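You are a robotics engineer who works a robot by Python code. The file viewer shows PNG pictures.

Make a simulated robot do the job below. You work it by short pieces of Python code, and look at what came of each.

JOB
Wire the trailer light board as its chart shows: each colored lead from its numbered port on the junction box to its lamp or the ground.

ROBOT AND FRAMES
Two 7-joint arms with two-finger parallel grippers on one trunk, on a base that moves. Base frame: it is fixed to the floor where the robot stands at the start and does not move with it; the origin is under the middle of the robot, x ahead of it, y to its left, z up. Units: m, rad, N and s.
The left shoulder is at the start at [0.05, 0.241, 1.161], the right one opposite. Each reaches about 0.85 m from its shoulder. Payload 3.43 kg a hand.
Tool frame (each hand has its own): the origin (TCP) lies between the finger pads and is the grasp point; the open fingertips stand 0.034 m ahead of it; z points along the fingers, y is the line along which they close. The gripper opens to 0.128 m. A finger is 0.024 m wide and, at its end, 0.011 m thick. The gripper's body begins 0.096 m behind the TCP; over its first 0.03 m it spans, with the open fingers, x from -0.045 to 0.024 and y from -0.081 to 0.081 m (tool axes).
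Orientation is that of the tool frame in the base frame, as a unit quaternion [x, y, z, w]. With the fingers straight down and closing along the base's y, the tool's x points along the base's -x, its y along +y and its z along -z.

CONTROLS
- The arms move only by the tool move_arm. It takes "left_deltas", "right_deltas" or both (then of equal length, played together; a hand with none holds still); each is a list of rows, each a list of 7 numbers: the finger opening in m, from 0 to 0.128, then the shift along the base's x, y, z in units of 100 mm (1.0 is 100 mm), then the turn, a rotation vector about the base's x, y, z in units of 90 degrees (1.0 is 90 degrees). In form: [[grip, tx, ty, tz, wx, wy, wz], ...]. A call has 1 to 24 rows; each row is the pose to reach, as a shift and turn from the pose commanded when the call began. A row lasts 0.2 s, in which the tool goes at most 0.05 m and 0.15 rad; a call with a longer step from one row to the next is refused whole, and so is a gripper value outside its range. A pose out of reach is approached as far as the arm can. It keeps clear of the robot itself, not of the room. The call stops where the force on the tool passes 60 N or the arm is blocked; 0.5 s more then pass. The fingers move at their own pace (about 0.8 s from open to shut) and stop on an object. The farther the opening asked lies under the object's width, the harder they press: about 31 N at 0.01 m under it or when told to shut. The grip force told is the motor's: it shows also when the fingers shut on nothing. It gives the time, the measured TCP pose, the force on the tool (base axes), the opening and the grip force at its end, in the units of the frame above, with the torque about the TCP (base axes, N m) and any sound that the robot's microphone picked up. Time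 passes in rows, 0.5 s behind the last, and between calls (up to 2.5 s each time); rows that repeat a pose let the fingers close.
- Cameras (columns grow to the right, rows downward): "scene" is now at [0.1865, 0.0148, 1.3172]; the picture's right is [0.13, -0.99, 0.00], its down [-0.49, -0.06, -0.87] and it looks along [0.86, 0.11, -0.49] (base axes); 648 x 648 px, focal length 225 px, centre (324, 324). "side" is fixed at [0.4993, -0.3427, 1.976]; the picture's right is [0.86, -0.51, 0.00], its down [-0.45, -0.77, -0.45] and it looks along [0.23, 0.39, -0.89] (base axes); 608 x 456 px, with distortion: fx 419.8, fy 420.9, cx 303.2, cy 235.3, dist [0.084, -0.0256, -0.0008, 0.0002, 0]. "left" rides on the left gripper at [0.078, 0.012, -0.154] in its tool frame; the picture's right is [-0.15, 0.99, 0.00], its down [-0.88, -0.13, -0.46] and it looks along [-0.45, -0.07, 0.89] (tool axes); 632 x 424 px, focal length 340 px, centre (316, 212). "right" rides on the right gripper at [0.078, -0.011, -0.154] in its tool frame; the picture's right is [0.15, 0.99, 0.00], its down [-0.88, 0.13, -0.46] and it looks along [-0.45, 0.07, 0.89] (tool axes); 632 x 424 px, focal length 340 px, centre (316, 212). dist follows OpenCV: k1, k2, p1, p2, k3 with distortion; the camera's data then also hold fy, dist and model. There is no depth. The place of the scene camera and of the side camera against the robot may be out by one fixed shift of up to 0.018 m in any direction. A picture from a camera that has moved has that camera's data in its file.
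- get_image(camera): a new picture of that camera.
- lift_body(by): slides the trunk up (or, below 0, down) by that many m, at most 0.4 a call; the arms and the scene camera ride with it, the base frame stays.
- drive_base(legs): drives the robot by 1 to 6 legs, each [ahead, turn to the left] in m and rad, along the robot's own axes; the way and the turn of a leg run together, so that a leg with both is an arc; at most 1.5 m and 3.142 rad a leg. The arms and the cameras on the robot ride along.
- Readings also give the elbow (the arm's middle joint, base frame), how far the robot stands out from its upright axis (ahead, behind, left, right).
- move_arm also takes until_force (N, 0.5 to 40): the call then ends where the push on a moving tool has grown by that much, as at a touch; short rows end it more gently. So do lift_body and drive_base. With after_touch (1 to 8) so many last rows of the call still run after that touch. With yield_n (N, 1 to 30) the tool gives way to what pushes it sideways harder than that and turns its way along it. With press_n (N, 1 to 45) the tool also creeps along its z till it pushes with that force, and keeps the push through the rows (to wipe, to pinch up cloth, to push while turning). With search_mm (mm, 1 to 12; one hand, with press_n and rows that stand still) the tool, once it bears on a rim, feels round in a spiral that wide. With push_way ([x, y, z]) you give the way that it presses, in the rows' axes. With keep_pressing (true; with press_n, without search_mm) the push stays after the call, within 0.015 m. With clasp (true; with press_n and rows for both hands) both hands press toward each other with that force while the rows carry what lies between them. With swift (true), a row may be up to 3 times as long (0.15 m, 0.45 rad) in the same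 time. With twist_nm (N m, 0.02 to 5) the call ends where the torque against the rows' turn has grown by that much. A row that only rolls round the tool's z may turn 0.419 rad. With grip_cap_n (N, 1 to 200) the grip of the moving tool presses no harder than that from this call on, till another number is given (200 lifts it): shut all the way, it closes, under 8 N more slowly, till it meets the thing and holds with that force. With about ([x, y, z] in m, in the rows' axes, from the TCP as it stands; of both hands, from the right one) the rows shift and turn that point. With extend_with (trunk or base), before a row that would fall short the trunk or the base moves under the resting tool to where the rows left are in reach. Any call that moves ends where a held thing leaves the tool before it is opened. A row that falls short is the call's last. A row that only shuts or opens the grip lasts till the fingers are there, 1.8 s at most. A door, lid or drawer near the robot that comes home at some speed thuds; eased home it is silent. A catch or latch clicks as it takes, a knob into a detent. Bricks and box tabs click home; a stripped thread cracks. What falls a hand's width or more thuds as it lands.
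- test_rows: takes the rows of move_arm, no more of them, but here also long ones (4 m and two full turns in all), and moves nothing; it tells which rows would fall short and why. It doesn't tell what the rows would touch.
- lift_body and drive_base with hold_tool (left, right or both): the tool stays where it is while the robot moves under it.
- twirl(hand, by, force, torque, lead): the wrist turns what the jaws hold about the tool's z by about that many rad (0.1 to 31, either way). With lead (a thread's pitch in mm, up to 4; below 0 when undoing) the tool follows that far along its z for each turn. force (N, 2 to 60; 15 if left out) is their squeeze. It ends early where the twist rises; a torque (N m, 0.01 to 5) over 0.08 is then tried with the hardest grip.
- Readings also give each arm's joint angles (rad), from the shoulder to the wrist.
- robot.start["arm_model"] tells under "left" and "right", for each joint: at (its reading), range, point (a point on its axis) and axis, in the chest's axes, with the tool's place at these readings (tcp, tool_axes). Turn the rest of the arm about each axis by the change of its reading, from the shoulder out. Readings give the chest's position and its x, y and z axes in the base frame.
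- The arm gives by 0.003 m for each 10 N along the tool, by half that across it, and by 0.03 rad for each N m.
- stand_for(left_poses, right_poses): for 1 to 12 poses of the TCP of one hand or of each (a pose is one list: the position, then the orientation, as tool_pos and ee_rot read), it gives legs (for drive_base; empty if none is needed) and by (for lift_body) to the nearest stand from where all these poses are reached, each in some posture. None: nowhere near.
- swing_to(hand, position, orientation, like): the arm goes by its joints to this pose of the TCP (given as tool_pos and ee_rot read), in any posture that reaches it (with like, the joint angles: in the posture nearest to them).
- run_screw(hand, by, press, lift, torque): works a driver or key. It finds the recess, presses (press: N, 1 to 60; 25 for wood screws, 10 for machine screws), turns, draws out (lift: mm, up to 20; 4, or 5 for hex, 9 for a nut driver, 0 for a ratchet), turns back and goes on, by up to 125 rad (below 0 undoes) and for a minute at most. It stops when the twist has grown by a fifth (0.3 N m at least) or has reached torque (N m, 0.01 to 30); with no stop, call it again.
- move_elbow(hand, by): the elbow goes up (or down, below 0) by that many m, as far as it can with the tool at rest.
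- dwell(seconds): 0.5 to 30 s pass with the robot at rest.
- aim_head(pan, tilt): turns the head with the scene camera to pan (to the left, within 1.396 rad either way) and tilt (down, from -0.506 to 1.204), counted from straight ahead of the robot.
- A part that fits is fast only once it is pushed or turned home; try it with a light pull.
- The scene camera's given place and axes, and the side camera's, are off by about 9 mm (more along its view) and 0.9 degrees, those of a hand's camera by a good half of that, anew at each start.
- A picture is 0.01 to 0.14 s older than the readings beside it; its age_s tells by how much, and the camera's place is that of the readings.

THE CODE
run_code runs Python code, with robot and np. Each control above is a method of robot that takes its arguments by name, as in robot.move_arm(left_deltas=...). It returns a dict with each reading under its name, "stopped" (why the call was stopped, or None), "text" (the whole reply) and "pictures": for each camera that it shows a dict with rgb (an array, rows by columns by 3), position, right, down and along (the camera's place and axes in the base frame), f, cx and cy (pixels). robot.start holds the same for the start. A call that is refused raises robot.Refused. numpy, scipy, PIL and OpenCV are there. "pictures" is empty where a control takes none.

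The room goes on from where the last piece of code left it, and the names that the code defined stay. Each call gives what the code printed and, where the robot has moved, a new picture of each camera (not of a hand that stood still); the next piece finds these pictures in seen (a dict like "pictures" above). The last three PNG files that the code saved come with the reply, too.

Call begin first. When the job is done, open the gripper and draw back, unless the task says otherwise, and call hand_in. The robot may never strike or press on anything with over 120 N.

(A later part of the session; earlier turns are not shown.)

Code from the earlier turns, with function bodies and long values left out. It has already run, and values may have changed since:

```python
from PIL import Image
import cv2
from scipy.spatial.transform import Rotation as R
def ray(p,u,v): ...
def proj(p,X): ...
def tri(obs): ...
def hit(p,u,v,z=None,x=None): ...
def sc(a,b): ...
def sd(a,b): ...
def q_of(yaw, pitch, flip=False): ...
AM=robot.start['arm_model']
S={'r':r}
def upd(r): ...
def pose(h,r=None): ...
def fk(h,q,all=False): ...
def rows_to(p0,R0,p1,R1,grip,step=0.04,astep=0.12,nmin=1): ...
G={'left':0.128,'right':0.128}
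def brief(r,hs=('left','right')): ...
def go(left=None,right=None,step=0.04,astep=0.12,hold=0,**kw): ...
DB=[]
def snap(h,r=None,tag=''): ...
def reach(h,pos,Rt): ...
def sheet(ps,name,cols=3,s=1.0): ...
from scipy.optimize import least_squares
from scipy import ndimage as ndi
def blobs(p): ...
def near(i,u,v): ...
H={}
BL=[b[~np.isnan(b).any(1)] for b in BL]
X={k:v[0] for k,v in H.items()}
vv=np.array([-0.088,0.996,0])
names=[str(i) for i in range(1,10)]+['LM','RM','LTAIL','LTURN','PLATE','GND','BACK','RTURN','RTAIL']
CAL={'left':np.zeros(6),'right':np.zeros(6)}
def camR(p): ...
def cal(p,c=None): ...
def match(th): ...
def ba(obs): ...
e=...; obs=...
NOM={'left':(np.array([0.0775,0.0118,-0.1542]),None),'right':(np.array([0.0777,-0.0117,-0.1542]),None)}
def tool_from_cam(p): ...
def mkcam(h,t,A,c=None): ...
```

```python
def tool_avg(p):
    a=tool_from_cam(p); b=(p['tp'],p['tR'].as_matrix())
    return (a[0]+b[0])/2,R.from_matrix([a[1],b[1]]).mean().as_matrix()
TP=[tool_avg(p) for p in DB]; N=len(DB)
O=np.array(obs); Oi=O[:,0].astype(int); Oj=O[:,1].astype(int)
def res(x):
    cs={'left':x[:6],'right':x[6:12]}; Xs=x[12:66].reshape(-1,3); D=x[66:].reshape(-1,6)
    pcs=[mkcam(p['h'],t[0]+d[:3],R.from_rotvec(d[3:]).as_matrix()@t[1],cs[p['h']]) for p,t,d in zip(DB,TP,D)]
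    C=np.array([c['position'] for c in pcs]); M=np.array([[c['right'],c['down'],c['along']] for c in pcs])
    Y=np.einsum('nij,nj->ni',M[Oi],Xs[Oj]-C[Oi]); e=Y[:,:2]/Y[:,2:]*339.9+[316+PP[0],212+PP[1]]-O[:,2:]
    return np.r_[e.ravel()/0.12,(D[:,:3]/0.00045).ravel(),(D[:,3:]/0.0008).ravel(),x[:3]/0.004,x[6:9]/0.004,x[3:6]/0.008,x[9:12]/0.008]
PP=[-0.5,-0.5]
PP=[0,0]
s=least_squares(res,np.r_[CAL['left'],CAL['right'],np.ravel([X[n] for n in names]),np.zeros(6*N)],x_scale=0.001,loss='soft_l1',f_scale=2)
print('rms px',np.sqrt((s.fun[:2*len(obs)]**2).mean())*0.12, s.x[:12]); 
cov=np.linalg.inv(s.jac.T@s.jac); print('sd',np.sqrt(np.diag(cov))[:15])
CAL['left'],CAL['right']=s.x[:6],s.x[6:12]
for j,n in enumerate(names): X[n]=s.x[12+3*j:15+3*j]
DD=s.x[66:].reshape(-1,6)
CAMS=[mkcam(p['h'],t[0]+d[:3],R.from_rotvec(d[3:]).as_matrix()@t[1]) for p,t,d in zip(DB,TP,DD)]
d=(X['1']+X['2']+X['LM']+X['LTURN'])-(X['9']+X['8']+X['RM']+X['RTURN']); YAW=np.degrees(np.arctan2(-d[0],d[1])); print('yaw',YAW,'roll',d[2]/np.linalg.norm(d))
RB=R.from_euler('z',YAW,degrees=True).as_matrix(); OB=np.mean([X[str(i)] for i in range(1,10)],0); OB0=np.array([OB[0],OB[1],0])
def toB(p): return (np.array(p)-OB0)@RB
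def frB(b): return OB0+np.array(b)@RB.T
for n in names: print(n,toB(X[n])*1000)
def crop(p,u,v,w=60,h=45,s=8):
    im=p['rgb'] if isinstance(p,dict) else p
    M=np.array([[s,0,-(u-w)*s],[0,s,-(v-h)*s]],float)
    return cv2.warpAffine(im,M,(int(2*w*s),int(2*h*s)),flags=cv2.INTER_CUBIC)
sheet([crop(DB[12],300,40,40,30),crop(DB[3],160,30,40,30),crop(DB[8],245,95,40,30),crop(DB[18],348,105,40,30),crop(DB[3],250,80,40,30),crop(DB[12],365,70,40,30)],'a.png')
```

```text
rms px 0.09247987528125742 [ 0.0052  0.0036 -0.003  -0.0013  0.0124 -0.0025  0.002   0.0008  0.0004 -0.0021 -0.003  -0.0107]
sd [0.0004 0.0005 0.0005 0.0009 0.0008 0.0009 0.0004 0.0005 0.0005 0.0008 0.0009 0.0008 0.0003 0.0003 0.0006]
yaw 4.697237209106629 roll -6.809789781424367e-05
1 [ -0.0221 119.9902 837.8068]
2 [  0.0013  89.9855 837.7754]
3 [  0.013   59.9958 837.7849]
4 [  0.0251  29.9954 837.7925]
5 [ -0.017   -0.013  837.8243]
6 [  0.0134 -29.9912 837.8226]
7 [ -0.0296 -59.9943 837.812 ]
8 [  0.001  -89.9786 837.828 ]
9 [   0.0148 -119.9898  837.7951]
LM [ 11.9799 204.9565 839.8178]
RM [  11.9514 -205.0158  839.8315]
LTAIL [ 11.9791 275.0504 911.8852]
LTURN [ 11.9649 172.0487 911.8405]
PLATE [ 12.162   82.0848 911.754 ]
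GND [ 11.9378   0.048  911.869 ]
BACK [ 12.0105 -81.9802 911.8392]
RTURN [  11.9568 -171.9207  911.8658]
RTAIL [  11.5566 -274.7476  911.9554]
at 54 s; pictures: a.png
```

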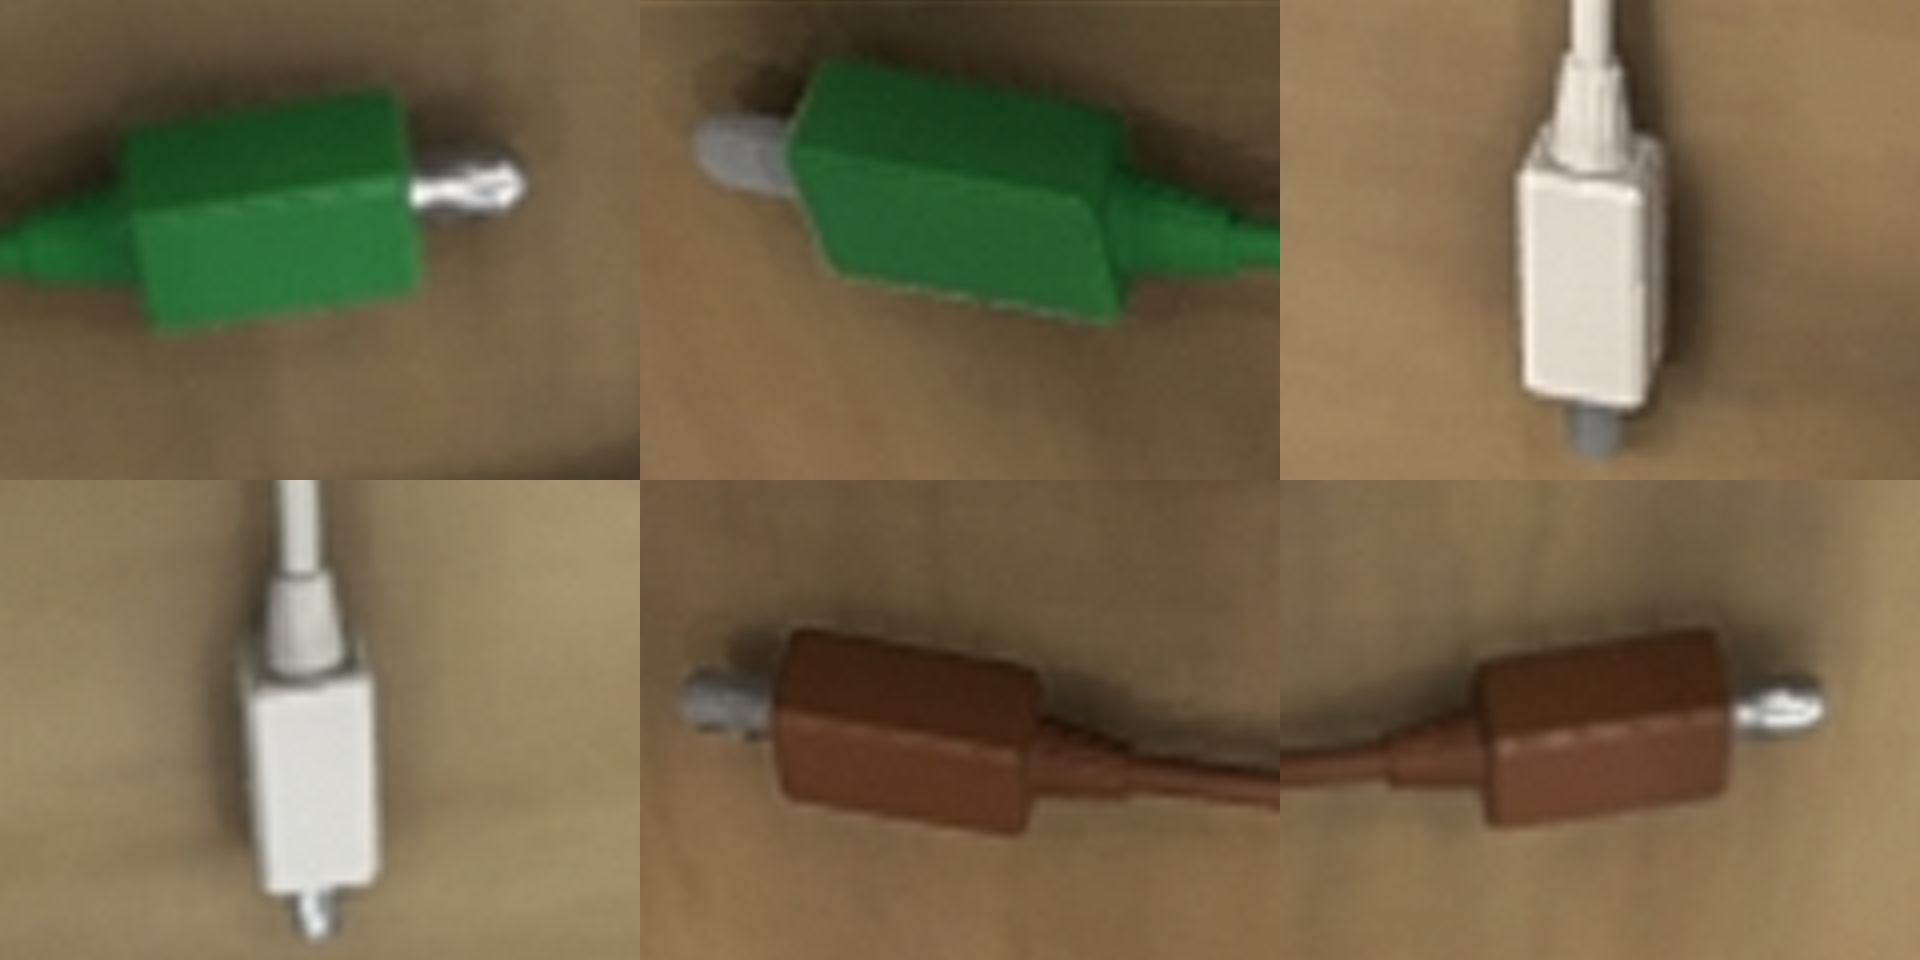

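```python
HB={str(i):np.array([0,0.03*(5-i),0.8378]) for i in range(1,10)}
HB.update(LM=[.012,.205,.8398],RM=[.012,-.205,.8398],LTAIL=[.012,.275,.91185],LTURN=[.012,.172,.91185],PLATE=[.012,.082,.91185],GND=[.012,0,.91185],BACK=[.012,-.082,.91185],RTURN=[.012,-.172,.91185],RTAIL=[.012,-.275,.91185])
HB={k:np.array(v,float) for k,v in HB.items()}
def projn(c,P):
    d=np.atleast_2d(P)-c['position']; z=d@c['along']
    return np.c_[c['cx']+c['f']*(d@c['right'])/z,c['cy']+c['f']*(d@c['down'])/z]
def c8(i,cu,cv,X_,Y_,col,row): return (CAMS[i],cu-40+(X_-640*col)/8,cv-30+(Y_-480*row)/8)
# green L: corners in DB12 ; fit box (x,y,z,yaw,L,W,H) with several views by silhouettes
def softmask(rgb,col):
    f=rgb.astype(float)+4; r_,g_,b_=f[...,0],f[...,1],f[...,2]; s=r_+g_+b_
    sg=lambda x:np.clip(0.5+x,0,1)
    if col=='green': return sg((g_-r_*1.05)/s/0.2)
    if col=='blue': return sg((b_-r_*1.15)/s/0.25)*sg((g_-r_*1.05)/s/0.05+0.5)*sg((b_-g_)/s/0.1)
    if col=='purple': return sg((b_-g_*1.35)/s/0.25)*sg((r_-g_*1.1)/s/0.05)*sg(((r_+b_)/g_-3.3)/1.0)
    if col=='red': return sg((r_/g_-2.0)/1.0)*sg((b_/g_-0.72)/0.15)
    if col=='orange': return sg((r_/g_-1.52)/0.45)*sg((0.8-b_/g_)/0.15)
    if col=='brown': return sg((r_/g_-1.42)/0.35)*sg((2.3-r_/g_)/0.2)*sg((150-r_)/20)
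    if col=='yellow': return sg((0.48-b_/g_)/0.3)*sg((1.45-r_/g_)/0.15)*sg((r_/g_-0.9)/0.1)
    if col=='white': return sg((b_/r_-0.76)/0.25)*sg((g_-120)/40)
    if col=='black': return sg((b_/r_-0.74)/0.25)*sg((105-g_)/40)*sg((1.25-b_/r_)/0.1)*sg((1.2-g_/r_)/0.1)
def sdist(poly,pts):
    h=cv2.convexHull(poly.astype(np.float32),returnPoints=False)[:,0]; P=poly[h]; Q=np.roll(P,-1,0); E=Q-P
    n=np.c_[E[:,1],-E[:,0]]; n/=np.linalg.norm(n,axis=1)[:,None]+1e-12
    n*=np.sign(((P-P.mean(0))*n).sum(1))[:,None]
    return (pts@n.T-(P*n).sum(1)).max(1)
SG=np.array([[a,b,c] for a in(-1,1) for b in(-1,1) for c in(-1,1)],float)
th=np.linspace(0,2*np.pi,12,endpoint=False)
DIM=dict(L=0.024,W=0.014,H=0.014,cl=0.011,r0=0.0042,r1=0.0028)
def parts(c,A,D=None):
    D=D or DIM
    box=c+(SG*[D['L']/2,D['W']/2,D['H']/2])@A.T
    cone=np.r_[np.c_[np.full(12,-D['L']/2),D['r0']*np.cos(th),D['r0']*np.sin(th)],np.c_[np.full(12,-D['L']/2-D['cl']),D['r1']*np.cos(th),D['r1']*np.sin(th)]]
    return box,c+cone@A.T
def silres(cam,pts,m,c,A,D=None):
    box,cone=parts(c,A,D); sd=np.minimum(sdist(projn(cam,box),pts),sdist(projn(cam,cone),pts))
    return 1/(1+np.exp(np.clip(sd/0.45,-30,30)))-m
def region(cam,rgb,col,c,A,pad=7):
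    box,cone=parts(c,A); pb=projn(cam,box); lo=np.floor(pb.min(0)-pad-8).astype(int); hi=np.ceil(pb.max(0)+pad+8).astype(int)
    if (pb.min(0)<2).any() or pb[:,0].max()>629 or pb[:,1].max()>421: return None
    lo=np.maximum(lo,0); hi=np.minimum(hi,[631,423])
    yy,xx=np.mgrid[lo[1]:hi[1],lo[0]:hi[0]]; pts=np.c_[xx.ravel(),yy.ravel()].astype(float)
    k=sdist(pb,pts)<pad
    return pts[k],softmask(rgb[lo[1]:hi[1],lo[0]:hi[0]],col).ravel()[k]
def Az(y): return R.from_euler('z',y).as_matrix()
for col,views,ob in [('green',[11,12,13,17,18,19],[(CAMS[12],294,36),(CAMS[18],770-632,925-848),(CAMS[17],257,1018-848)]),('green',[2,3,6,7,8,9,10],[(CAMS[3],161,24),(CAMS[8],413,1024-848),(CAMS[7],1540-1264,629-424)]),('blue',[11,16,17,18,19],[(CAMS[11],278,35),(CAMS[18],838-632,908-848),(CAMS[17],268,975-848)])]:
    c0,e=tri(ob); y0=np.radians(YAW+(90 if c0[1]>0 else -90)); print(c0,e)
    x=np.r_[c0,y0,0.024,0.014,0.014]
    for it in range(2):
        regs=[(CAMS[i],region(CAMS[i],DB[i]['rgb'],col,x[:3],Az(x[3]))) for i in views]; regs=[(c,g) for c,g in regs if g]
        f=lambda x:np.concatenate([silres(c,*g,x[:3],Az(x[3]),dict(DIM,L=x[4],W=x[5],H=x[6])) for c,g in regs])
        s=least_squares(f,x,x_scale=[1e-3]*3+[0.05]+[1e-3]*3,diff_step=None); x=s.x
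    print(col,len(regs),x[:3],np.degrees(x[3]),x[4:]*1000,np.sqrt((s.fun**2).mean()))
```

```text
[0.7741 0.2259 0.8045] [array([ 0.4, -0.6]), array([ 1.4, -1. ]), array([-0.5,  1.4])]
green 6 [0.7736 0.2254 0.806 ] 94.36235527684511 [24.3609 11.8515 11.3525] 0.1150115966681526
[ 0.8206 -0.3123  0.8028] [array([-0. , -1.4]), array([-0.2,  0.5]), array([0.6, 0.5])]
green 7 [ 0.8186 -0.3107  0.8059] -84.83001792571223 [23.8726 11.4662 11.5689] 0.0808466129711902
[0.7231 0.2149 0.8082] [array([-1.4, -0.1]), array([-1.8, -1.9]), array([2.5, 1. ])]
blue 5 [0.7237 0.2156 0.8063] 93.93080109020539 [22.8802 11.0533 11.3719] 0.10264000727849336
at 54 s; pictures: none, as the robot has not moved
```

```python
DIM.update(L=0.024,W=0.012,H=0.012); ZT=0.8; ZP=0.806
def topview(cam,rgb,z=0.803,ur=(-0.45,0.02),vr=(-0.38,0.38),s=2000):
    us=np.arange(ur[1],ur[0],-1/s); vs=np.arange(vr[1],vr[0],-1/s); V,U=np.meshgrid(vs,us)
    P=frB(np.c_[U.ravel(),V.ravel(),np.full(U.size,z)]); uv=projn(cam,P).astype(np.float32)
    uv[((P-cam['position'])@cam['along'])<0.02]=-99
    return cv2.remap(rgb,uv[:,0].reshape(U.shape),uv[:,1].reshape(U.shape),cv2.INTER_CUBIC)
def fitplug(views,col,c0,y0,free_z=False,its=2):
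    x=np.r_[c0[0],c0[1],y0,ZP]
    for it in range(its):
        c=np.r_[x[:2],x[3]]
        regs=[(cam,region(cam,rgb,col,c,Az(x[2]),pad=9 if it==0 else 5)) for cam,rgb in views]; regs=[(c_,g) for c_,g in regs if g]
        f=lambda x:np.r_[np.concatenate([silres(c_,*g,np.r_[x[:2],x[3]],Az(x[2])) for c_,g in regs]),(x[3]-ZP)/(0.01 if free_z else 0.00001)]
        s=least_squares(f,x,x_scale=[1e-3,1e-3,0.05,1e-3]); x=s.x
    return np.r_[x[:2],x[3]],x[2],np.sqrt((s.fun**2).mean())
init={'L':(18,{'brown':(753,990),'green':(770,925),'black':(841,984),'blue':(838,908),'red':(888,980),'orange':(893,900),'white':(979,960),'yellow':(1060,942),'purple':(1103,962)},632),
      'R':(8,{'brown':(480,988),'green':(413,1024),'black':(402,966),'blue':(354,1021),'red':(350,954),'orange':(320,1012),'white':(245,949),'yellow':(168,942),'purple':(107,902)},0)}
PL0={}
for sd_,(i,d,ox) in init.items():
    for col,(u,v) in d.items():
        c0=hit(CAMS[i],u-ox,v-848,z=ZP); y0=np.radians(YAW+(90 if sd_=='L' else -90))
        c,y,e=fitplug([(CAMS[i],DB[i]['rgb'])],col,c0,y0)
        PL0[col,sd_]=(c,y); print(col,sd_,np.round(toB(c)*1000,1),round(np.degrees(y)-YAW,1),round(e,3))
a=topview(CAMS[18],DB[18]['rgb'],vr=(0.12,0.36),ur=(-0.42,-0.03),s=3000); b=topview(CAMS[8],DB[8]['rgb'],vr=(-0.36,-0.12),ur=(-0.42,-0.03),s=3000)
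Image.fromarray(np.hstack([a,b])).save('a.png')
```

```text
brown L [-69. 285. 806.] 87.5 0.397
green L [-108.9  236.6  806. ] 89.6 0.102
black L [-139.3  294.3  806. ] 89.6 0.266
blue L [-159.3  230.7  806. ] 88.3 0.151
red L [-179.2  295.7  806. ] 88.0 0.273
orange L [-199.3  231.9  806. ] 90.5 0.101
white L [-257.2  293.2  806. ] 89.6 0.205
yellow L [-321.2  283.3  806. ] 91.2 0.18
purple L [-360.1  306.1  806. ] 94.5 0.406
brown R [ -68.4 -250.7  806. ] -88.5 0.211
green R [-107.4 -301.2  806. ] -89.2 0.077
black R [-134.8 -243.8  806. ] -84.7 0.275
blue R [-160.4 -306.7  806. ] -88.8 0.147
red R [-178.5 -240.2  806. ] -89.5 0.157
orange R [-192.4 -304.8  806. ] -90.5 0.129
white R [-261.1 -249.7  806. ] -92.5 0.219
yellow R [-320.1 -253.3  806. ] -90.5 0.114
purple R [-359.2 -229.3  806. ] -93.7 0.291
at 54 s; pictures: a.png
```

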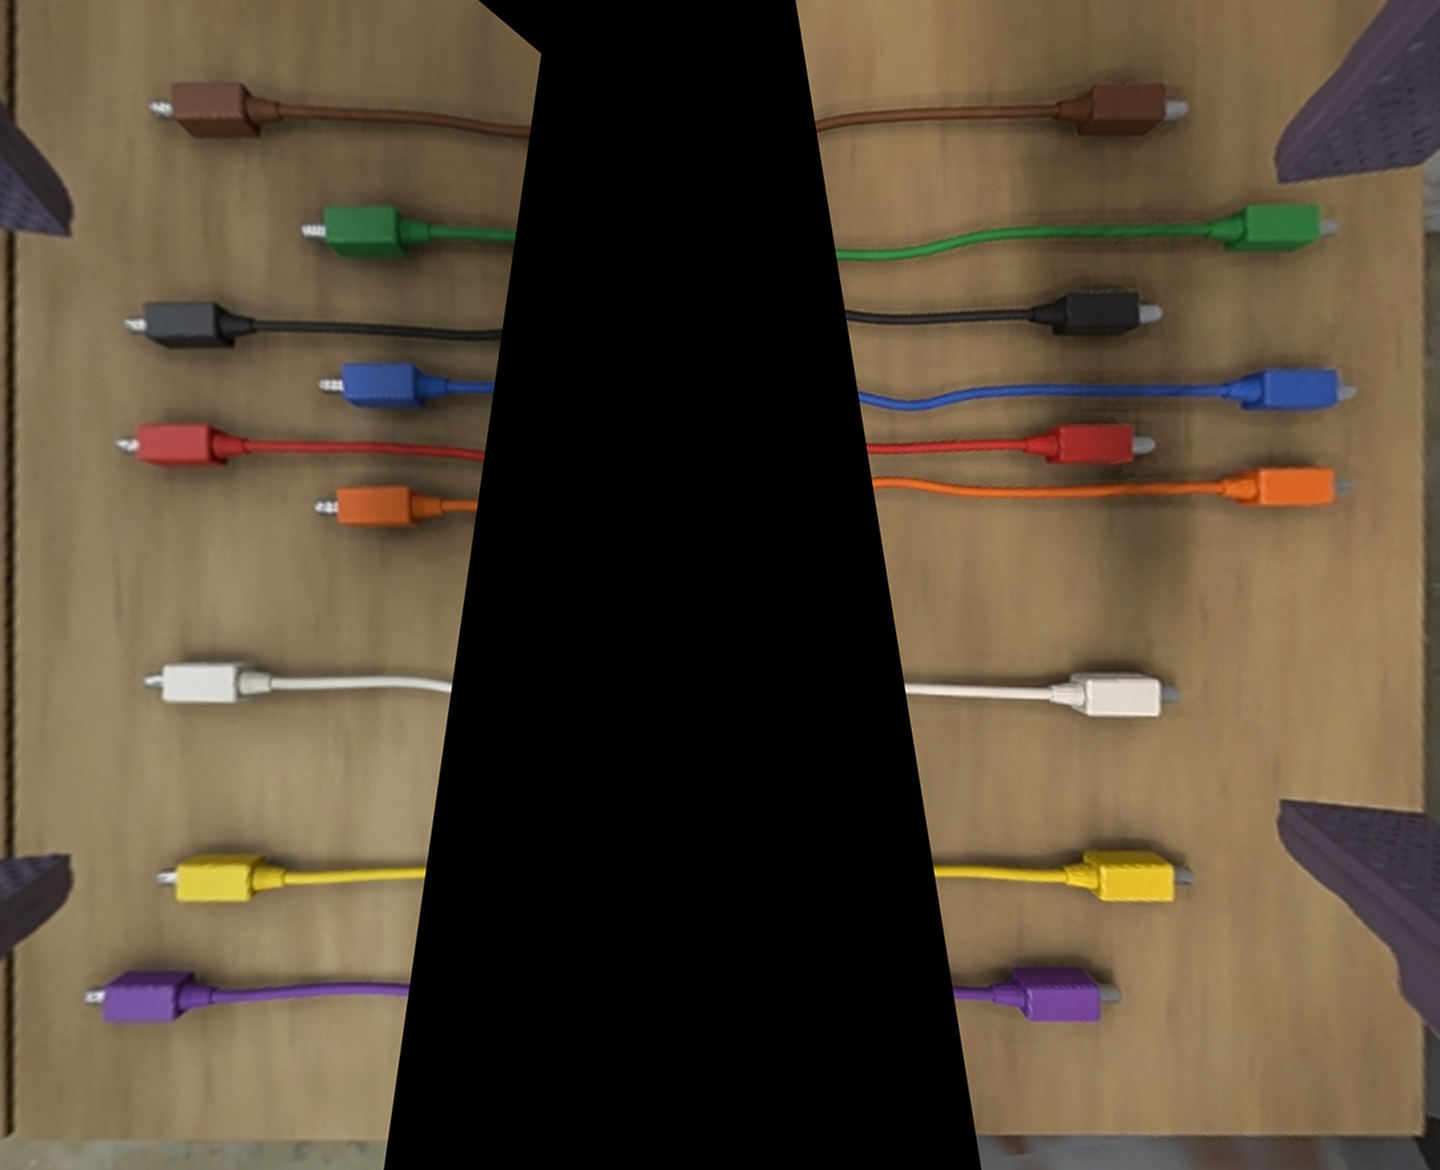

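```python
PIT=70
def grasp_pose(c,yaw_deg,pit=PIT,da=-0.002,dz=-0.0004):
    Rt=q_of(yaw_deg,pit); a=np.array([np.cos(np.radians(yaw_deg)),np.sin(np.radians(yaw_deg)),0])
    T=np.array(c)+a*da+[0,0,dz]
    return T-0.034*Rt.as_matrix()[:,2],Rt
def ik(h,p,A,q0,base):
    bx,by,bh,bz=base; Rb=Az(bh); pl=Rb.T@(np.array(p)-[bx,by,bz]); Al=Rb.T@A
    lo,hi=np.array(AM[h]['range']).T
    f=lambda q:np.r_[(fk(h,q)[0]-pl)*1000,R.from_matrix(fk(h,q)[1]@Al.T).as_rotvec()*300,(q-q0)*0.3]
    s=least_squares(f,np.clip(q0,lo+.03,hi-.03),bounds=(lo+0.02,hi-0.02)); return s.x,np.linalg.norm(s.fun[:6])
q0=np.array([1.9,0.5,-1.9,1.6,-1.5,1.4,-1.5])
for base in [(0.244,-0.001,0.083,1.161),(0.29,-0.05,0.083,1.161),(0.305,-0.001,0.083,1.161)]:
    print(base)
    for h,ns in (('left',['9','7','LTAIL']),('right',['2','5','RTAIL'])):
        for n in ns:
            p,Rt=grasp_pose(frB(HB[n]-[0.012,0,0]),YAW); q,e=ik(h,p,Rt.as_matrix(),q0,base); print('  ',h,n,np.round(q,2),round(e,1))
        for col in ('purple','brown'):
            c,y=PL0[col,h[0].upper()]; p,Rt=grasp_pose(c,np.degrees(y)); q,e=ik(h,p,Rt.as_matrix(),q0,base); print('  ',h,col,np.round(q,2),round(e,1))
# lamp fronts
print('backup lamp',toB(tri([(CAMS[1],312.5,268),(CAMS[2],299,322)][:1]+[(CAMS[1],312.5,268)])[0]) if False else '')
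for n,uv in (('BACK',(312.5,268)),('RTURN',(234.5,258))):
    o,d=ray(CAMS[1],*uv); o=toB(o); d=d@RB; t=(HB[n][1]-o[1])/d[1]; print(n,o+t*d)
```

```text
(0.244, -0.001, 0.083, 1.161)
   left 9 [ 1.42 -0.38 -1.57  0.58 -2.    1.2  -2.12] 47.4
   left 7 [ 1.43 -0.38 -1.57  0.47 -1.95  1.23 -2.23] 11.3
   left LTAIL [ 1.77  0.57 -1.9   1.29 -1.58  1.14 -2.39] 0.0
   left purple [ 1.69  0.72 -2.1   2.3  -1.78  1.52  0.11] 0.0
   left brown [ 1.61  0.26 -2.05  1.02 -1.56  1.42 -0.84] 0.0
   right 2 [ 1.59 -0.12 -1.93  0.83 -1.61  1.12 -2.12] 0.0
   right 5 [ 1.64  0.16 -1.95  1.13 -1.66  1.08 -2.1 ] 0.0
   right RTAIL [ 1.77  0.77 -1.9   1.25 -1.54  1.13 -2.64] 0.0
   right purple [ 1.69  0.86 -2.12  2.34 -1.84  1.54  0.  ] 0.0
   right brown [ 1.63  0.42 -2.07  1.08 -1.59  1.38 -0.92] 0.0
(0.29, -0.05, 0.083, 1.161)
   left 9 [ 1.57 -0.36 -1.94  0.69 -1.6   1.17 -2.03] 0.0
   left 7 [ 1.63 -0.12 -1.94  1.01 -1.65  1.14 -1.93] 0.0
   left LTAIL [ 1.83  0.78 -1.94  1.52 -1.62  1.13 -2.38] 0.0
   left purple [ 1.65  0.99 -2.14  2.48 -1.93  1.59  0.05] 0.0
   left brown [ 1.67  0.48 -2.08  1.34 -1.62  1.39 -0.75] 0.0
   right 2 [ 1.61 -0.21 -1.94  0.9  -1.63  1.15 -1.96] 0.0
   right 5 [ 1.66  0.08 -1.96  1.24 -1.7   1.11 -1.9 ] 0.0
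   right RTAIL [ 1.83  0.79 -1.94  1.52 -1.62  1.13 -2.39] 0.0
   right purple [ 1.64  0.64 -2.09  2.41 -1.8   1.55  0.29] 0.0
   right brown [ 1.66  0.41 -2.07  1.31 -1.59  1.41 -0.7 ] 0.0
(0.305, -0.001, 0.083, 1.161)
   left 9 [ 1.41 -0.38 -1.57  0.72 -2.04  1.32 -1.99] 16.6
   left 7 [ 1.61 -0.26 -1.94  0.91 -1.64  1.17 -1.9 ] 0.0
   left LTAIL [ 1.85  0.72 -1.95  1.62 -1.65  1.15 -2.22] 0.0
   left purple [ 1.74  0.69 -2.23  2.49 -1.83  1.47  0.32] 1.3
   left brown [ 1.68  0.41 -2.07  1.4  -1.6   1.41 -0.62] 0.0
   right 2 [ 1.66 -0.02 -1.95  1.21 -1.7   1.13 -1.83] 0.0
   right 5 [ 1.7   0.25 -1.98  1.45 -1.75  1.09 -1.85] 0.0
   right RTAIL [ 1.85  0.93 -1.96  1.58 -1.62  1.13 -2.47] 0.0
   right purple [ 1.7   0.81 -2.21  2.49 -1.88  1.52  0.21] 7.5
   right brown [ 1.69  0.56 -2.1   1.44 -1.64  1.39 -0.71] 0.0
backup lamp 
BACK [ 0.0229 -0.082   0.9806]
RTURN [ 0.0298 -0.172   0.9766]
at 54 s; pictures: none, as the robot has not moved
```

```python
r=go(left=([0.68,0.2,1.06],q_of(5,70)),right=([0.72,-0.12,1.06],q_of(5,70)))
r=upd(robot.drive_base(legs=[[-0.10,0],[0,-0.27],[0.155,0],[0,0.27]]))
print(r['text'])
```

```text
time_s: 60.5
left_tool_pos: [0.7359, 0.1604, 1.0607]
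left_ee_rot: [-0.042, 0.984, 0.005, 0.172]
left_contact_force: [1.0, 0.3, 0.6]
left_ft_torque: [0.0, 0.01, -0.04]
left_grip_width: 0.1281
left_grasp_force: 0.0
left_joint angles: [2.059, 0.768, -1.735, 2.046, -1.508, 1.464, -1.871]
left_elbow: [0.5204, 0.423, 1.2757]
right_tool_pos: [0.7734, -0.1579, 1.0611]
right_ee_rot: [-0.041, 0.984, 0.006, 0.175]
right_contact_force: [-0.5, 0.4, -0.8]
right_ft_torque: [-0.01, 0.0, 0.0]
right_grip_width: 0.1279
right_grasp_force: 0.0
right_joint angles: [1.988, 0.744, -1.665, 2.0, -1.548, 1.506, -1.89]
right_elbow: [0.6026, -0.4495, 1.2604]
trunk travel left (down, up): [-0.337, 0.064]
robot x, y, heading: [0.297, -0.0377, 0.086]
stands out: [0.488, 0.28, 0.505, 0.497]
chest position: [0.2985, -0.0371, 1.1661]
chest axes: [[0.9967, 0.0807, 0.0], [-0.0807, 0.9967, -0.0002], [0.0, 0.0002, 1.0]]
head pan, tilt: [0.0, 0.752]
stops so far: 1
at 61 s; pictures: scene, right, left, side
```

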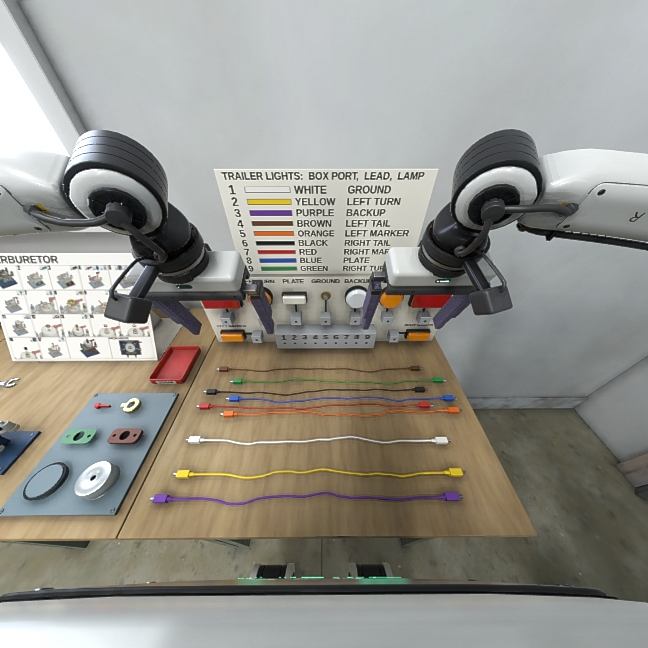

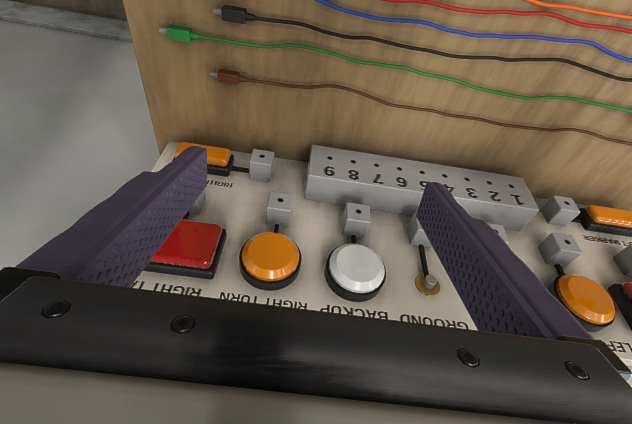

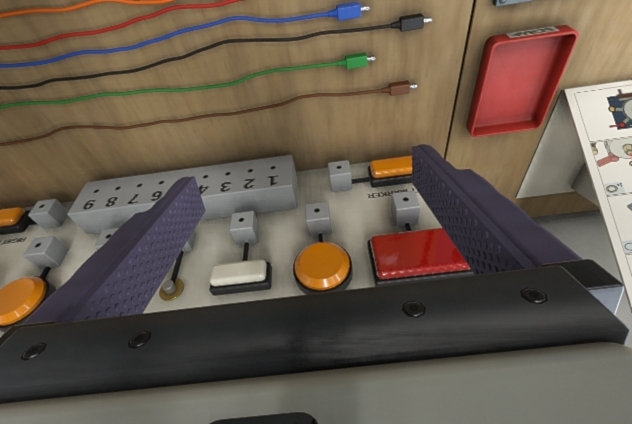

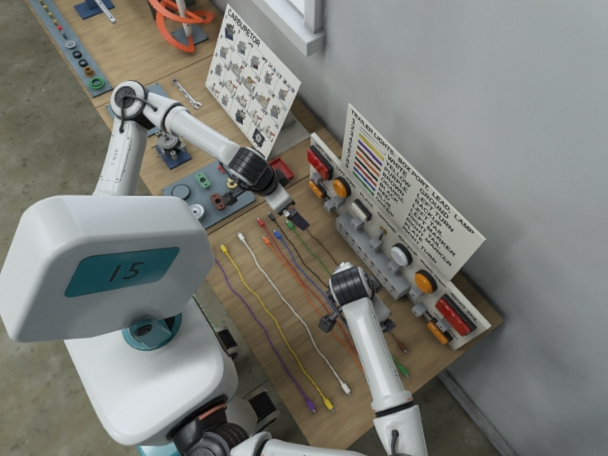

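```python
from scipy.spatial.transform import Slerp
HS=('left','right')
def getp(h,r=None):
    p=(r or {}).get('pictures',{}).get(h) if r else None
    if p is None: p=robot.get_image(camera=h)['pictures'][h]
    p=dict(p); p['tp'],p['tR']=pose(h); p['h']=h; p['w']=S['r'][h+'_grip_width']; return p
def meas(h,r=None):
    p=getp(h,r); t,A=tool_avg(p); return t,R.from_matrix(A),p
def pnp(p,t,A,th=5,verbose=False):
    b=blobs(p); b=b[~np.isnan(b).any(1)]
    if len(b)==0: return t,A,[]
    W=np.array([frB(HB[n]) for n in names]); x=np.zeros(6); used=[]
    for thr in (th,1.2):
        cam=mkcam(p['h'],t+x[:3],R.from_rotvec(x[3:]).as_matrix()@A); uv=projn(cam,W); ok=(W-cam['position'])@cam['along']>0.05
        D=np.linalg.norm(uv[:,None]-b[None,:,:2],axis=2); k=D.argmin(1); m=(D.min(1)<thr)&ok
        if m.sum()==0: return t,A,[]
        f=lambda x:np.r_[((projn(mkcam(p['h'],t+x[:3],R.from_rotvec(x[3:]).as_matrix()@A),W[m])-b[k[m],:2])/0.15).ravel(),x[:3]/0.0007,x[3:]/0.0012]
        s=least_squares(f,x,x_scale=0.001,loss='soft_l1',f_scale=2); x=s.x; used=[n for n,z in zip(names,m) if z]
    if verbose: print('pnp',p['h'],used,x*1000,np.sqrt((s.fun[:-6]**2).mean())*0.15)
    return t+x[:3],R.from_rotvec(x[3:]).as_matrix()@A,used
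CMD={}
for h in HS:
    t,Rm,p=meas(h); t2,A2,u=pnp(p,t,Rm.as_matrix(),verbose=True); CMD[h]=(t,Rm)
LAST={}
def path(left=None,right=None,step=0.03,astep=0.11,hold=1,blend=0.4,quiet=False,**kw):
    """left/right: list of waypoints (pos,Rot[,grip]) of equal count"""
    W={h:([w] if isinstance(w,tuple) else w) for h,w in (('left',left),('right',right)) if w is not None}
    nw=len(next(iter(W.values()))); seq={h:[] for h in W}; cur={h:CMD[h] for h in W}
    for k in range(nw):
        n=1
        for h in W:
            n=max(n,int(np.ceil(np.linalg.norm(np.array(W[h][k][0])-cur[h][0])/step-1e-6)),int(np.ceil((W[h][k][1]*cur[h][1].inv()).magnitude()/astep-1e-6)))
        for h in W:
            w=W[h][k]; p1=np.array(w[0],float)
            if len(w)>2: G[h]=w[2]
            rv=(w[1]*cur[h][1].inv()).as_rotvec()
            for i in range(1,n+1): seq[h].append((cur[h][0]+(p1-cur[h][0])*i/n,R.from_rotvec(rv*i/n)*cur[h][1],G[h]))
            cur[h]=(p1,w[1])
    for h in W: seq[h]+=[seq[h][-1]]*hold
    n=len(seq[h]); i=0
    while i<n:
        j=min(n,i+24); a={}
        for h in W:
            p0,R0=CMD[h]; a[h+'_deltas']=[[float(g)]+[float(x) for x in np.r_[(p-p0)*10,(Rr*R0.inv()).as_rotvec()/(np.pi/2)]] for p,Rr,g in seq[h][i:j]]
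        r=upd(robot.move_arm(**a,**kw)); i=j
        for h in W:
            t,Rm,p=meas(h,r); LAST[h]=p; p1,R1,_=seq[h][j-1]
            if r['stopped'] or 'press_n' in kw or 'yield_n' in kw: CMD[h]=(t,Rm)
            else:
                err=t-p1; F=np.linalg.norm(r[h+'_contact_force'])
                if np.linalg.norm(err)>0.004: print('!! pose error',h,err*1000)
                b=blend if F<3 and np.linalg.norm(err)<0.004 else 0
                CMD[h]=(p1+b*err,R.from_rotvec(b*(Rm*R1.inv()).as_rotvec())*R1)
        extra=[l for l in r['text'].split('\n') if not any(l.startswith(k) for k in ('time_s','left_','right_','left joints','right joints','trunk travel','robot x','stands out','chest ','head pan','stops so'))]
        if extra: print('>>',extra)
        if r['stopped']: print('STOPPED',r['stopped']); break
    if not quiet:
        for h in W: print(' %s t=%.1f tip(B)=%s F(B)=%s w=%.1f gf=%.1f'%(h,r['time_s'],np.round(toB(tip(h))*1000,1),np.round(np.array(r[h+'_contact_force'])@RB,1),r[h+'_grip_width']*1000,r[h+'_grasp_force']))
    return r
def tip(h):
    t,A=tool_avg(LAST[h]); return t+0.034*A[:,2]
def TB(b,yaw,pit=PIT):
    """tool pose with fingertip centre at board coords b, yaw (deg) relative to the board"""
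    Rt=q_of(YAW+yaw,pit); return frB(b)-0.034*Rt.as_matrix()[:,2],Rt
def camof(h,p=None):
    p=p or LAST[h]; return mkcam(h,*tool_avg(p))
cL=toB(PL0['orange','L'][0]); cR=toB(PL0['orange','R'][0])
r=path(left=[TB([-0.2,0.22,0.98],45)+(0.03,),TB(cL+[0,0,0.045],90)],right=[TB([-0.2,-0.26,0.98],-45)+(0.03,),TB(cR+[0,0,0.045],-90)],hold=2)
```

```text
pnp left ['1', '2', '3', '4', '6', '7', '8', '9', 'LM', 'RM', 'LTAIL', 'LTURN', 'PLATE', 'RTURN'] [ 0.1665  0.7277 -0.3777 -0.0532  0.039   0.5246] 0.02490109542731578
pnp right ['1', '2', '3', '4', '5', '6', '7', '8', '9', 'LM', 'RM', 'LTURN', 'BACK', 'RTURN'] [ 0.2452 -0.5795  0.1657 -0.4261  0.4141  0.3448] 0.038701151953035126
 left t=64.3 tip(B)=[-198.3  232.4  850.9] F(B)=[ 0.4 -0.   0.3] w=29.4 gf=0.2
 right t=64.3 tip(B)=[-193.5 -305.1  850.7] F(B)=[ 0.3 -0.2 -0.4] w=30.3 gf=0.1
at 64 s; pictures: scene, right, left, side
```

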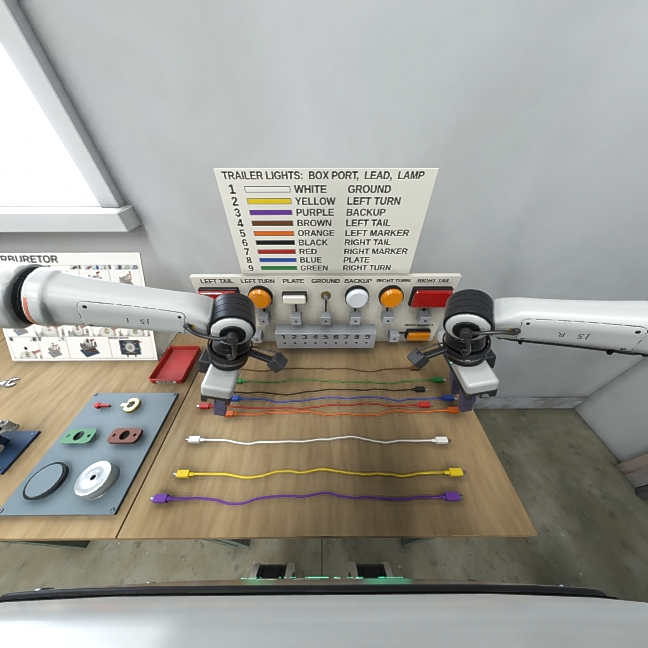

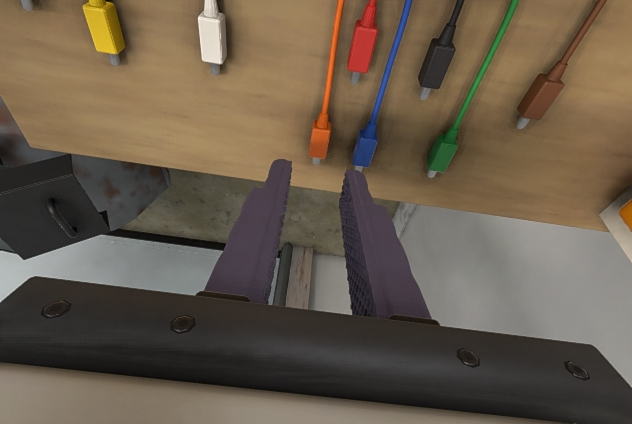

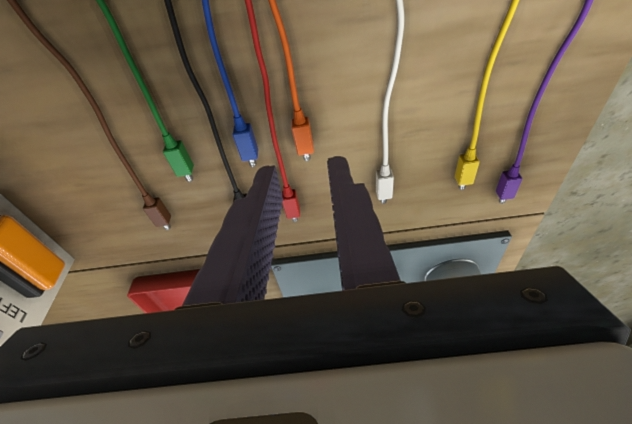

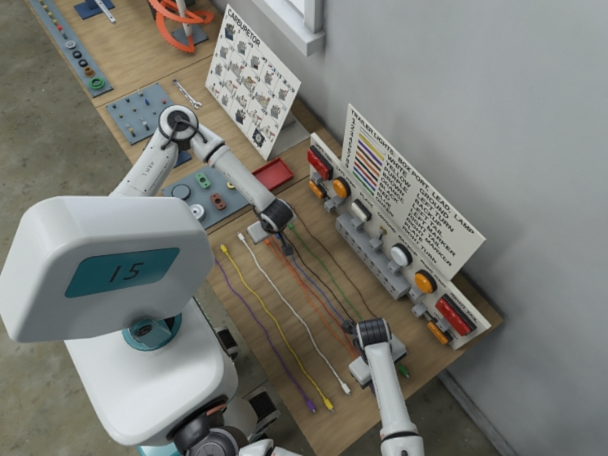

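```python
def chroma(px):
    f=px.astype(float)+6; return f/f.sum(-1,keepdims=True)
def region2(cam,rgb,c,A,pad=6):
    box,cone=parts(c,A); pb=projn(cam,box); pc=projn(cam,cone)
    lo=np.maximum(np.floor(pb.min(0)-pad-3).astype(int),0); hi=np.minimum(np.ceil(pb.max(0)+pad+3).astype(int),[631,423])
    yy,xx=np.mgrid[lo[1]:hi[1],lo[0]:hi[0]]; pts=np.c_[xx.ravel(),yy.ravel()].astype(float); px=rgb[lo[1]:hi[1],lo[0]:hi[0]].reshape(-1,3); ch=chroma(px)
    sb=sdist(pb,pts); sc_=sdist(pc,pts)
    pin=c+np.r_[np.c_[np.full(12,0.012),0.003*np.cos(th),0.003*np.sin(th)],np.c_[np.full(12,0.023),0.003*np.cos(th),0.003*np.sin(th)]]@A.T
    sp=sdist(projn(cam,pin),pts)
    cf=np.median(ch[sb<-3],0); cb=np.median(ch[(sb>3)&(sb<pad+3)&(sc_>3)&(sp>2)],0); d=cf-cb
    t=(ch-cb)@d/(d@d); perp=np.linalg.norm(ch-cb-np.clip(t,-0.3,1.5)[:,None]*d,axis=1)
    k=(sb<pad)&~((sp<1.5)&(sb>-1.5))&(perp<0.35*np.linalg.norm(d)+0.012)
    return pts[k],np.clip((t[k]-0.45)*2+0.5,0,1)
def fit2(cam,rgb,c0,y0,z=ZP):
    x=np.r_[c0[0],c0[1],y0]
    for pad in (8,5,4):
        g=region2(cam,rgb,np.r_[x[:2],z],Az(x[2]),pad)
        s=least_squares(lambda x:silres(cam,*g,np.r_[x[:2],z],Az(x[2])),x,x_scale=[1e-3,1e-3,0.05]); x=s.x
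    return np.r_[x[:2],z],x[2],np.sqrt((s.fun**2).mean())
EDG=[(i,j) for i in range(8) for j in range(i) if np.abs(SG[i]-SG[j]).sum()==2]
def view(cam,rgb,center,w=50,h=40,s=7,boxes=(),pts=(),segs=()):
    u,v=projn(cam,center)[0]; im=crop(rgb,u,v,w,h,s).copy()
    f=lambda P:np.round((projn(cam,P)-[u-w,v-h])*s).astype(int)
    for c,A in boxes:
        q=f(parts(c,A)[0])
        for i,j in EDG: cv2.line(im,tuple(map(int,q[i])),tuple(map(int,q[j])),(0,255,255),1,cv2.LINE_AA)
        q=f(np.array([c+A[:,0]*0.012,c+A[:,0]*0.022])); cv2.line(im,tuple(map(int,q[0])),tuple(map(int,q[1])),(255,0,255),1,cv2.LINE_AA)
    for P in pts: cv2.drawMarker(im,tuple(map(int,f(P)[0])),(0,255,0),cv2.MARKER_CROSS,14,1)
    for sgm in segs:
        q=f(np.array(sgm))
        for i in range(len(q)-1): cv2.line(im,tuple(map(int,q[i])),tuple(map(int,q[i+1])),(255,255,0),1,cv2.LINE_AA)
    return im[::-1,::-1].copy()
def fingersegs(t,A,w):
    out=[]
    for s_ in(-1,1):
        y0=s_*w/2;y1=s_*(w/2+0.011)
        out.append([t+A@np.array(v) for v in([.012,y0,0],[.012,y0,.034],[.012,y1,.034],[.012,y1,0])])
        out.append([t+A@np.array(v) for v in([.012,y0,.034],[-.012,y0,.034],[-.012,y0,0])])
    return out
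ims=[]
for h in HS:
    p=LAST[h]; t,A=tool_avg(p); cam=mkcam(h,t,A); sd_=h[0].upper(); bx=[]
    for col in ('orange','red','blue','black','green','brown','white','yellow','purple'):
        try:
            c,y,e=fit2(cam,p['rgb'],*PL0[col,sd_]); print(h,col,np.round(toB(c)*1000,1),round(np.degrees(y)-YAW,1),round(e,3),np.round((c-PL0[col,sd_][0])*1000,1)); bx.append((c,Az(y)))
        except Exception as ex: print(col,ex)
    ims.append(view(cam,p['rgb'],t+0.034*A[:,2]+[0,0,-0.015],80,70,6,bx,segs=fingersegs(t,A,G[h])))
sheet(ims,'a.png',2)
```

```text
left orange [-199.4  232.7  806. ] 90.4 0.114 [-0.2  0.8  0. ]
left red [-179.2  297.7  806. ] 89.7 0.117 [-0.1  2.   0. ]
left blue [-159.2  231.5  806. ] 88.4 0.12 [0.  0.8 0. ]
left black [-143.3  289.   806. ] 157.2 0.554 [-3.6 -5.6  0. ]
left green [-108.3  237.5  806. ] 88.3 0.174 [0.5 0.9 0. ]
left brown [-68.4 286.7 806. ] 88.5 0.389 [0.4 1.7 0. ]
left white [-257.3  290.3  806. ] 89.6 0.126 [ 0.2 -3.   0. ]
left yellow [-321.9  284.9  806. ] 90.3 0.121 [-0.8  1.6  0. ]
left purple [-360.8  308.9  806. ] 91.2 0.144 [-0.9  2.7  0. ]
right orange [-192.8 -304.3  806. ] -90.0 0.135 [-0.5  0.4 -0. ]
right red [-179.1 -241.   806. ] -89.4 0.135 [-0.5 -0.8  0. ]
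right blue [-161.1 -306.8  806. ] -89.5 0.115 [-0.7 -0.1  0. ]
right black [-135.4 -244.7  806. ] -83.9 0.328 [-0.5 -0.9  0. ]
right green [-108.  -301.1  806. ] -88.3 0.167 [-0.6  0.1  0. ]
right brown [ -68.9 -251.6  806. ] -88.5 0.245 [-0.5 -0.9  0. ]
right white [-261.3 -249.5  806. ] -91.8 0.169 [-0.3  0.2  0. ]
right yellow [-320.6 -253.5  806. ] -90.1 0.12 [-0.5 -0.2  0. ]
numpy/_core/fromnumeric.py:3860: RuntimeWarning: Mean of empty slice.
  return _methods._mean(a, axis=axis, dtype=dtype,
numpy/_core/_methods.py:136: RuntimeWarning: invalid value encountered in divide
  ret = um.true_divide(
code22:20: RuntimeWarning: Mean of empty slice.
  return np.r_[x[:2],z],x[2],np.sqrt((s.fun**2).mean())
numpy/_core/_methods.py:144: RuntimeWarning: invalid value encountered in scalar divide
  ret = ret.dtype.type(ret / rcount)
right purple [-359.2 -229.3  806. ] -93.7 nan [0. 0. 0.]
at 64 s; pictures: a.png
```

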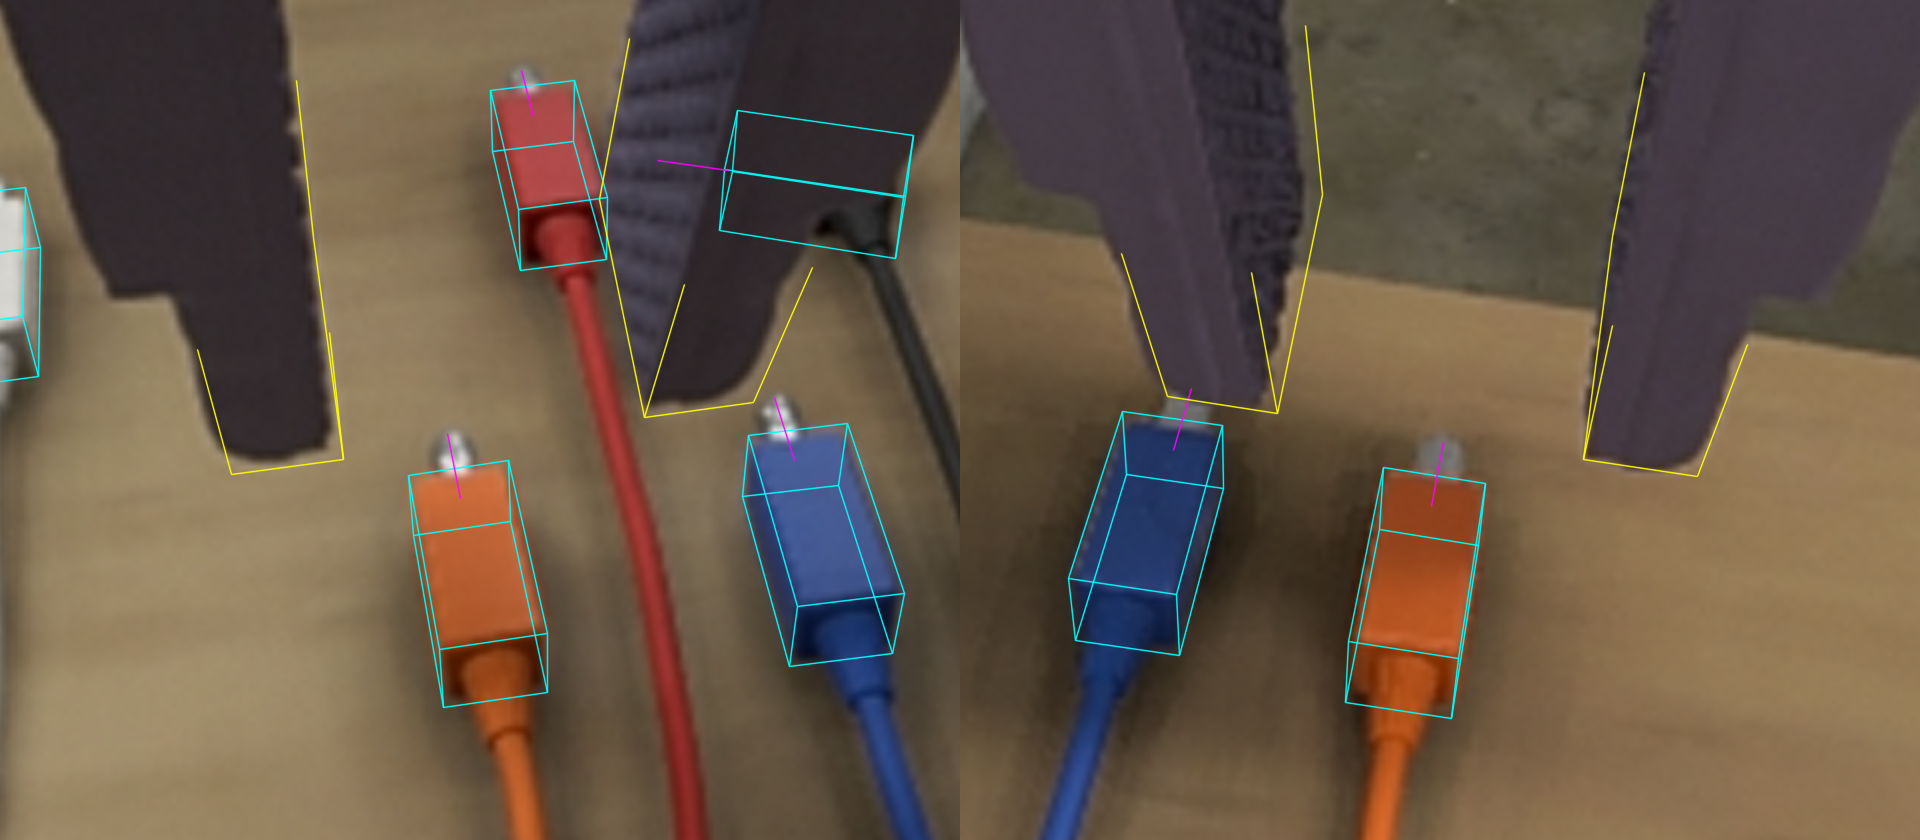

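```python
PK={}
def locate(h,col,c0=None,y0=None):
    p=LAST[h]; t,A=tool_avg(p); cam=mkcam(h,t,A); key=(col,h[0].upper())
    if c0 is None: c0,y0=PL0[key]
    c,y,e=fit2(cam,p['rgb'],c0,y0); print(' fit',h,col,np.round(toB(c)*1000,1),round(np.degrees(y)-YAW,1),round(e,3))
    # express against the tracked pose, so that the next step is a relative one
    PK[h]=(c+(CMD[h][0]-t)*[1,1,0],y); PL0[key]=(c,y)
    return view(cam,p['rgb'],c,50,45,7,[(c,Az(y))],segs=fingersegs(t,A,G[h]))
def gp(h,up=0,side=0,g=None):
    c,y=PK[h]; p,Rt=grasp_pose(c+RB@[side,0,0]+[0,0,up],np.degrees(y))
    return (p,Rt) if g is None else (p,Rt,g)
ims=[locate(h,'orange') for h in HS]
r=path(left=[gp('left',0.02,-0.001,0.017)],right=[gp('right',0.02,0,0.018)],hold=3)
ims=[locate(h,'orange') for h in HS]
r=path(left=[gp('left',0.003,-0.001)],right=[gp('right',0.003,0)],step=0.006,hold=2,until_force=6)
for h in HS:
    p,Rr=CMD[h]
    r=path(**{h:[(p+[0,0,-0.008],Rr)]},step=0.0005,hold=0,until_force=3)
    print(h,'touch tip z',tip(h)[2], r[h+'_contact_force'])
    p,Rr=CMD[h]; r=path(**{h:[(p+[0,0,0.002],Rr)]},hold=2)
sheet(ims,'a.png',2)
```

```text
fit left orange [-199.4  232.7  806. ] 90.4 0.114
 fit right orange [-192.8 -304.3  806. ] -90.0 0.135
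 left t=65.1 tip(B)=[-201.3  230.1  825.7] F(B)=[-0.1 -0.5 -0.8] w=16.5 gf=0.0
 right t=65.1 tip(B)=[-191.1 -302.3  825.8] F(B)=[ 0.7 -0.1  0.1] w=18.2 gf=0.0
 fit left orange [-200.4  231.9  806. ] 90.2 0.105
 fit right orange [-192.3 -305.3  806. ] -90.0 0.144
 left t=66.3 tip(B)=[-201.5  230.6  808.5] F(B)=[-0.2 -0.4  1.5] w=16.5 gf=0.0
 right t=66.3 tip(B)=[-192.5 -304.2  808.7] F(B)=[-0.6 -0.1 -0.7] w=18.2 gf=0.0
>> ["stopped in row 13 (left hand): the force on the tool changed by as much as was asked; the commanded pose now lies on the row's line, as far along as the tool got"]
STOPPED stopped in row 13 (left hand): the force on the tool changed by as much as was asked; the commanded pose now lies on the row's line, as far along as the tool got
 left t=69.5 tip(B)=[-201.2  230.2  803.9] F(B)=[-0.4  0.4  0.1] w=16.5 gf=0.1
left touch tip z 0.8038540323876917 [-0.4, 0.4, 0.1]
 left t=70.2 tip(B)=[-200.9  229.8  806.6] F(B)=[-0.2  0.   0.8] w=16.5 gf=0.1
>> ["stopped in row 12 (right hand): the force on the tool changed by as much as was asked; the commanded pose now lies on the row's line, as far along as the tool got"]
STOPPED stopped in row 12 (right hand): the force on the tool changed by as much as was asked; the commanded pose now lies on the row's line, as far along as the tool got
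 right t=73.1 tip(B)=[-193.4 -304.6  804.8] F(B)=[-0.4  0.   0.2] w=18.2 gf=0.0
right touch tip z 0.804811360100808 [-0.4, 0.0, 0.2]
 right t=73.7 tip(B)=[-193.3 -304.6  806.9] F(B)=[0.5 0.5 0.4] w=18.2 gf=0.0
at 74 s; pictures: scene, right, left, side, a.png
```

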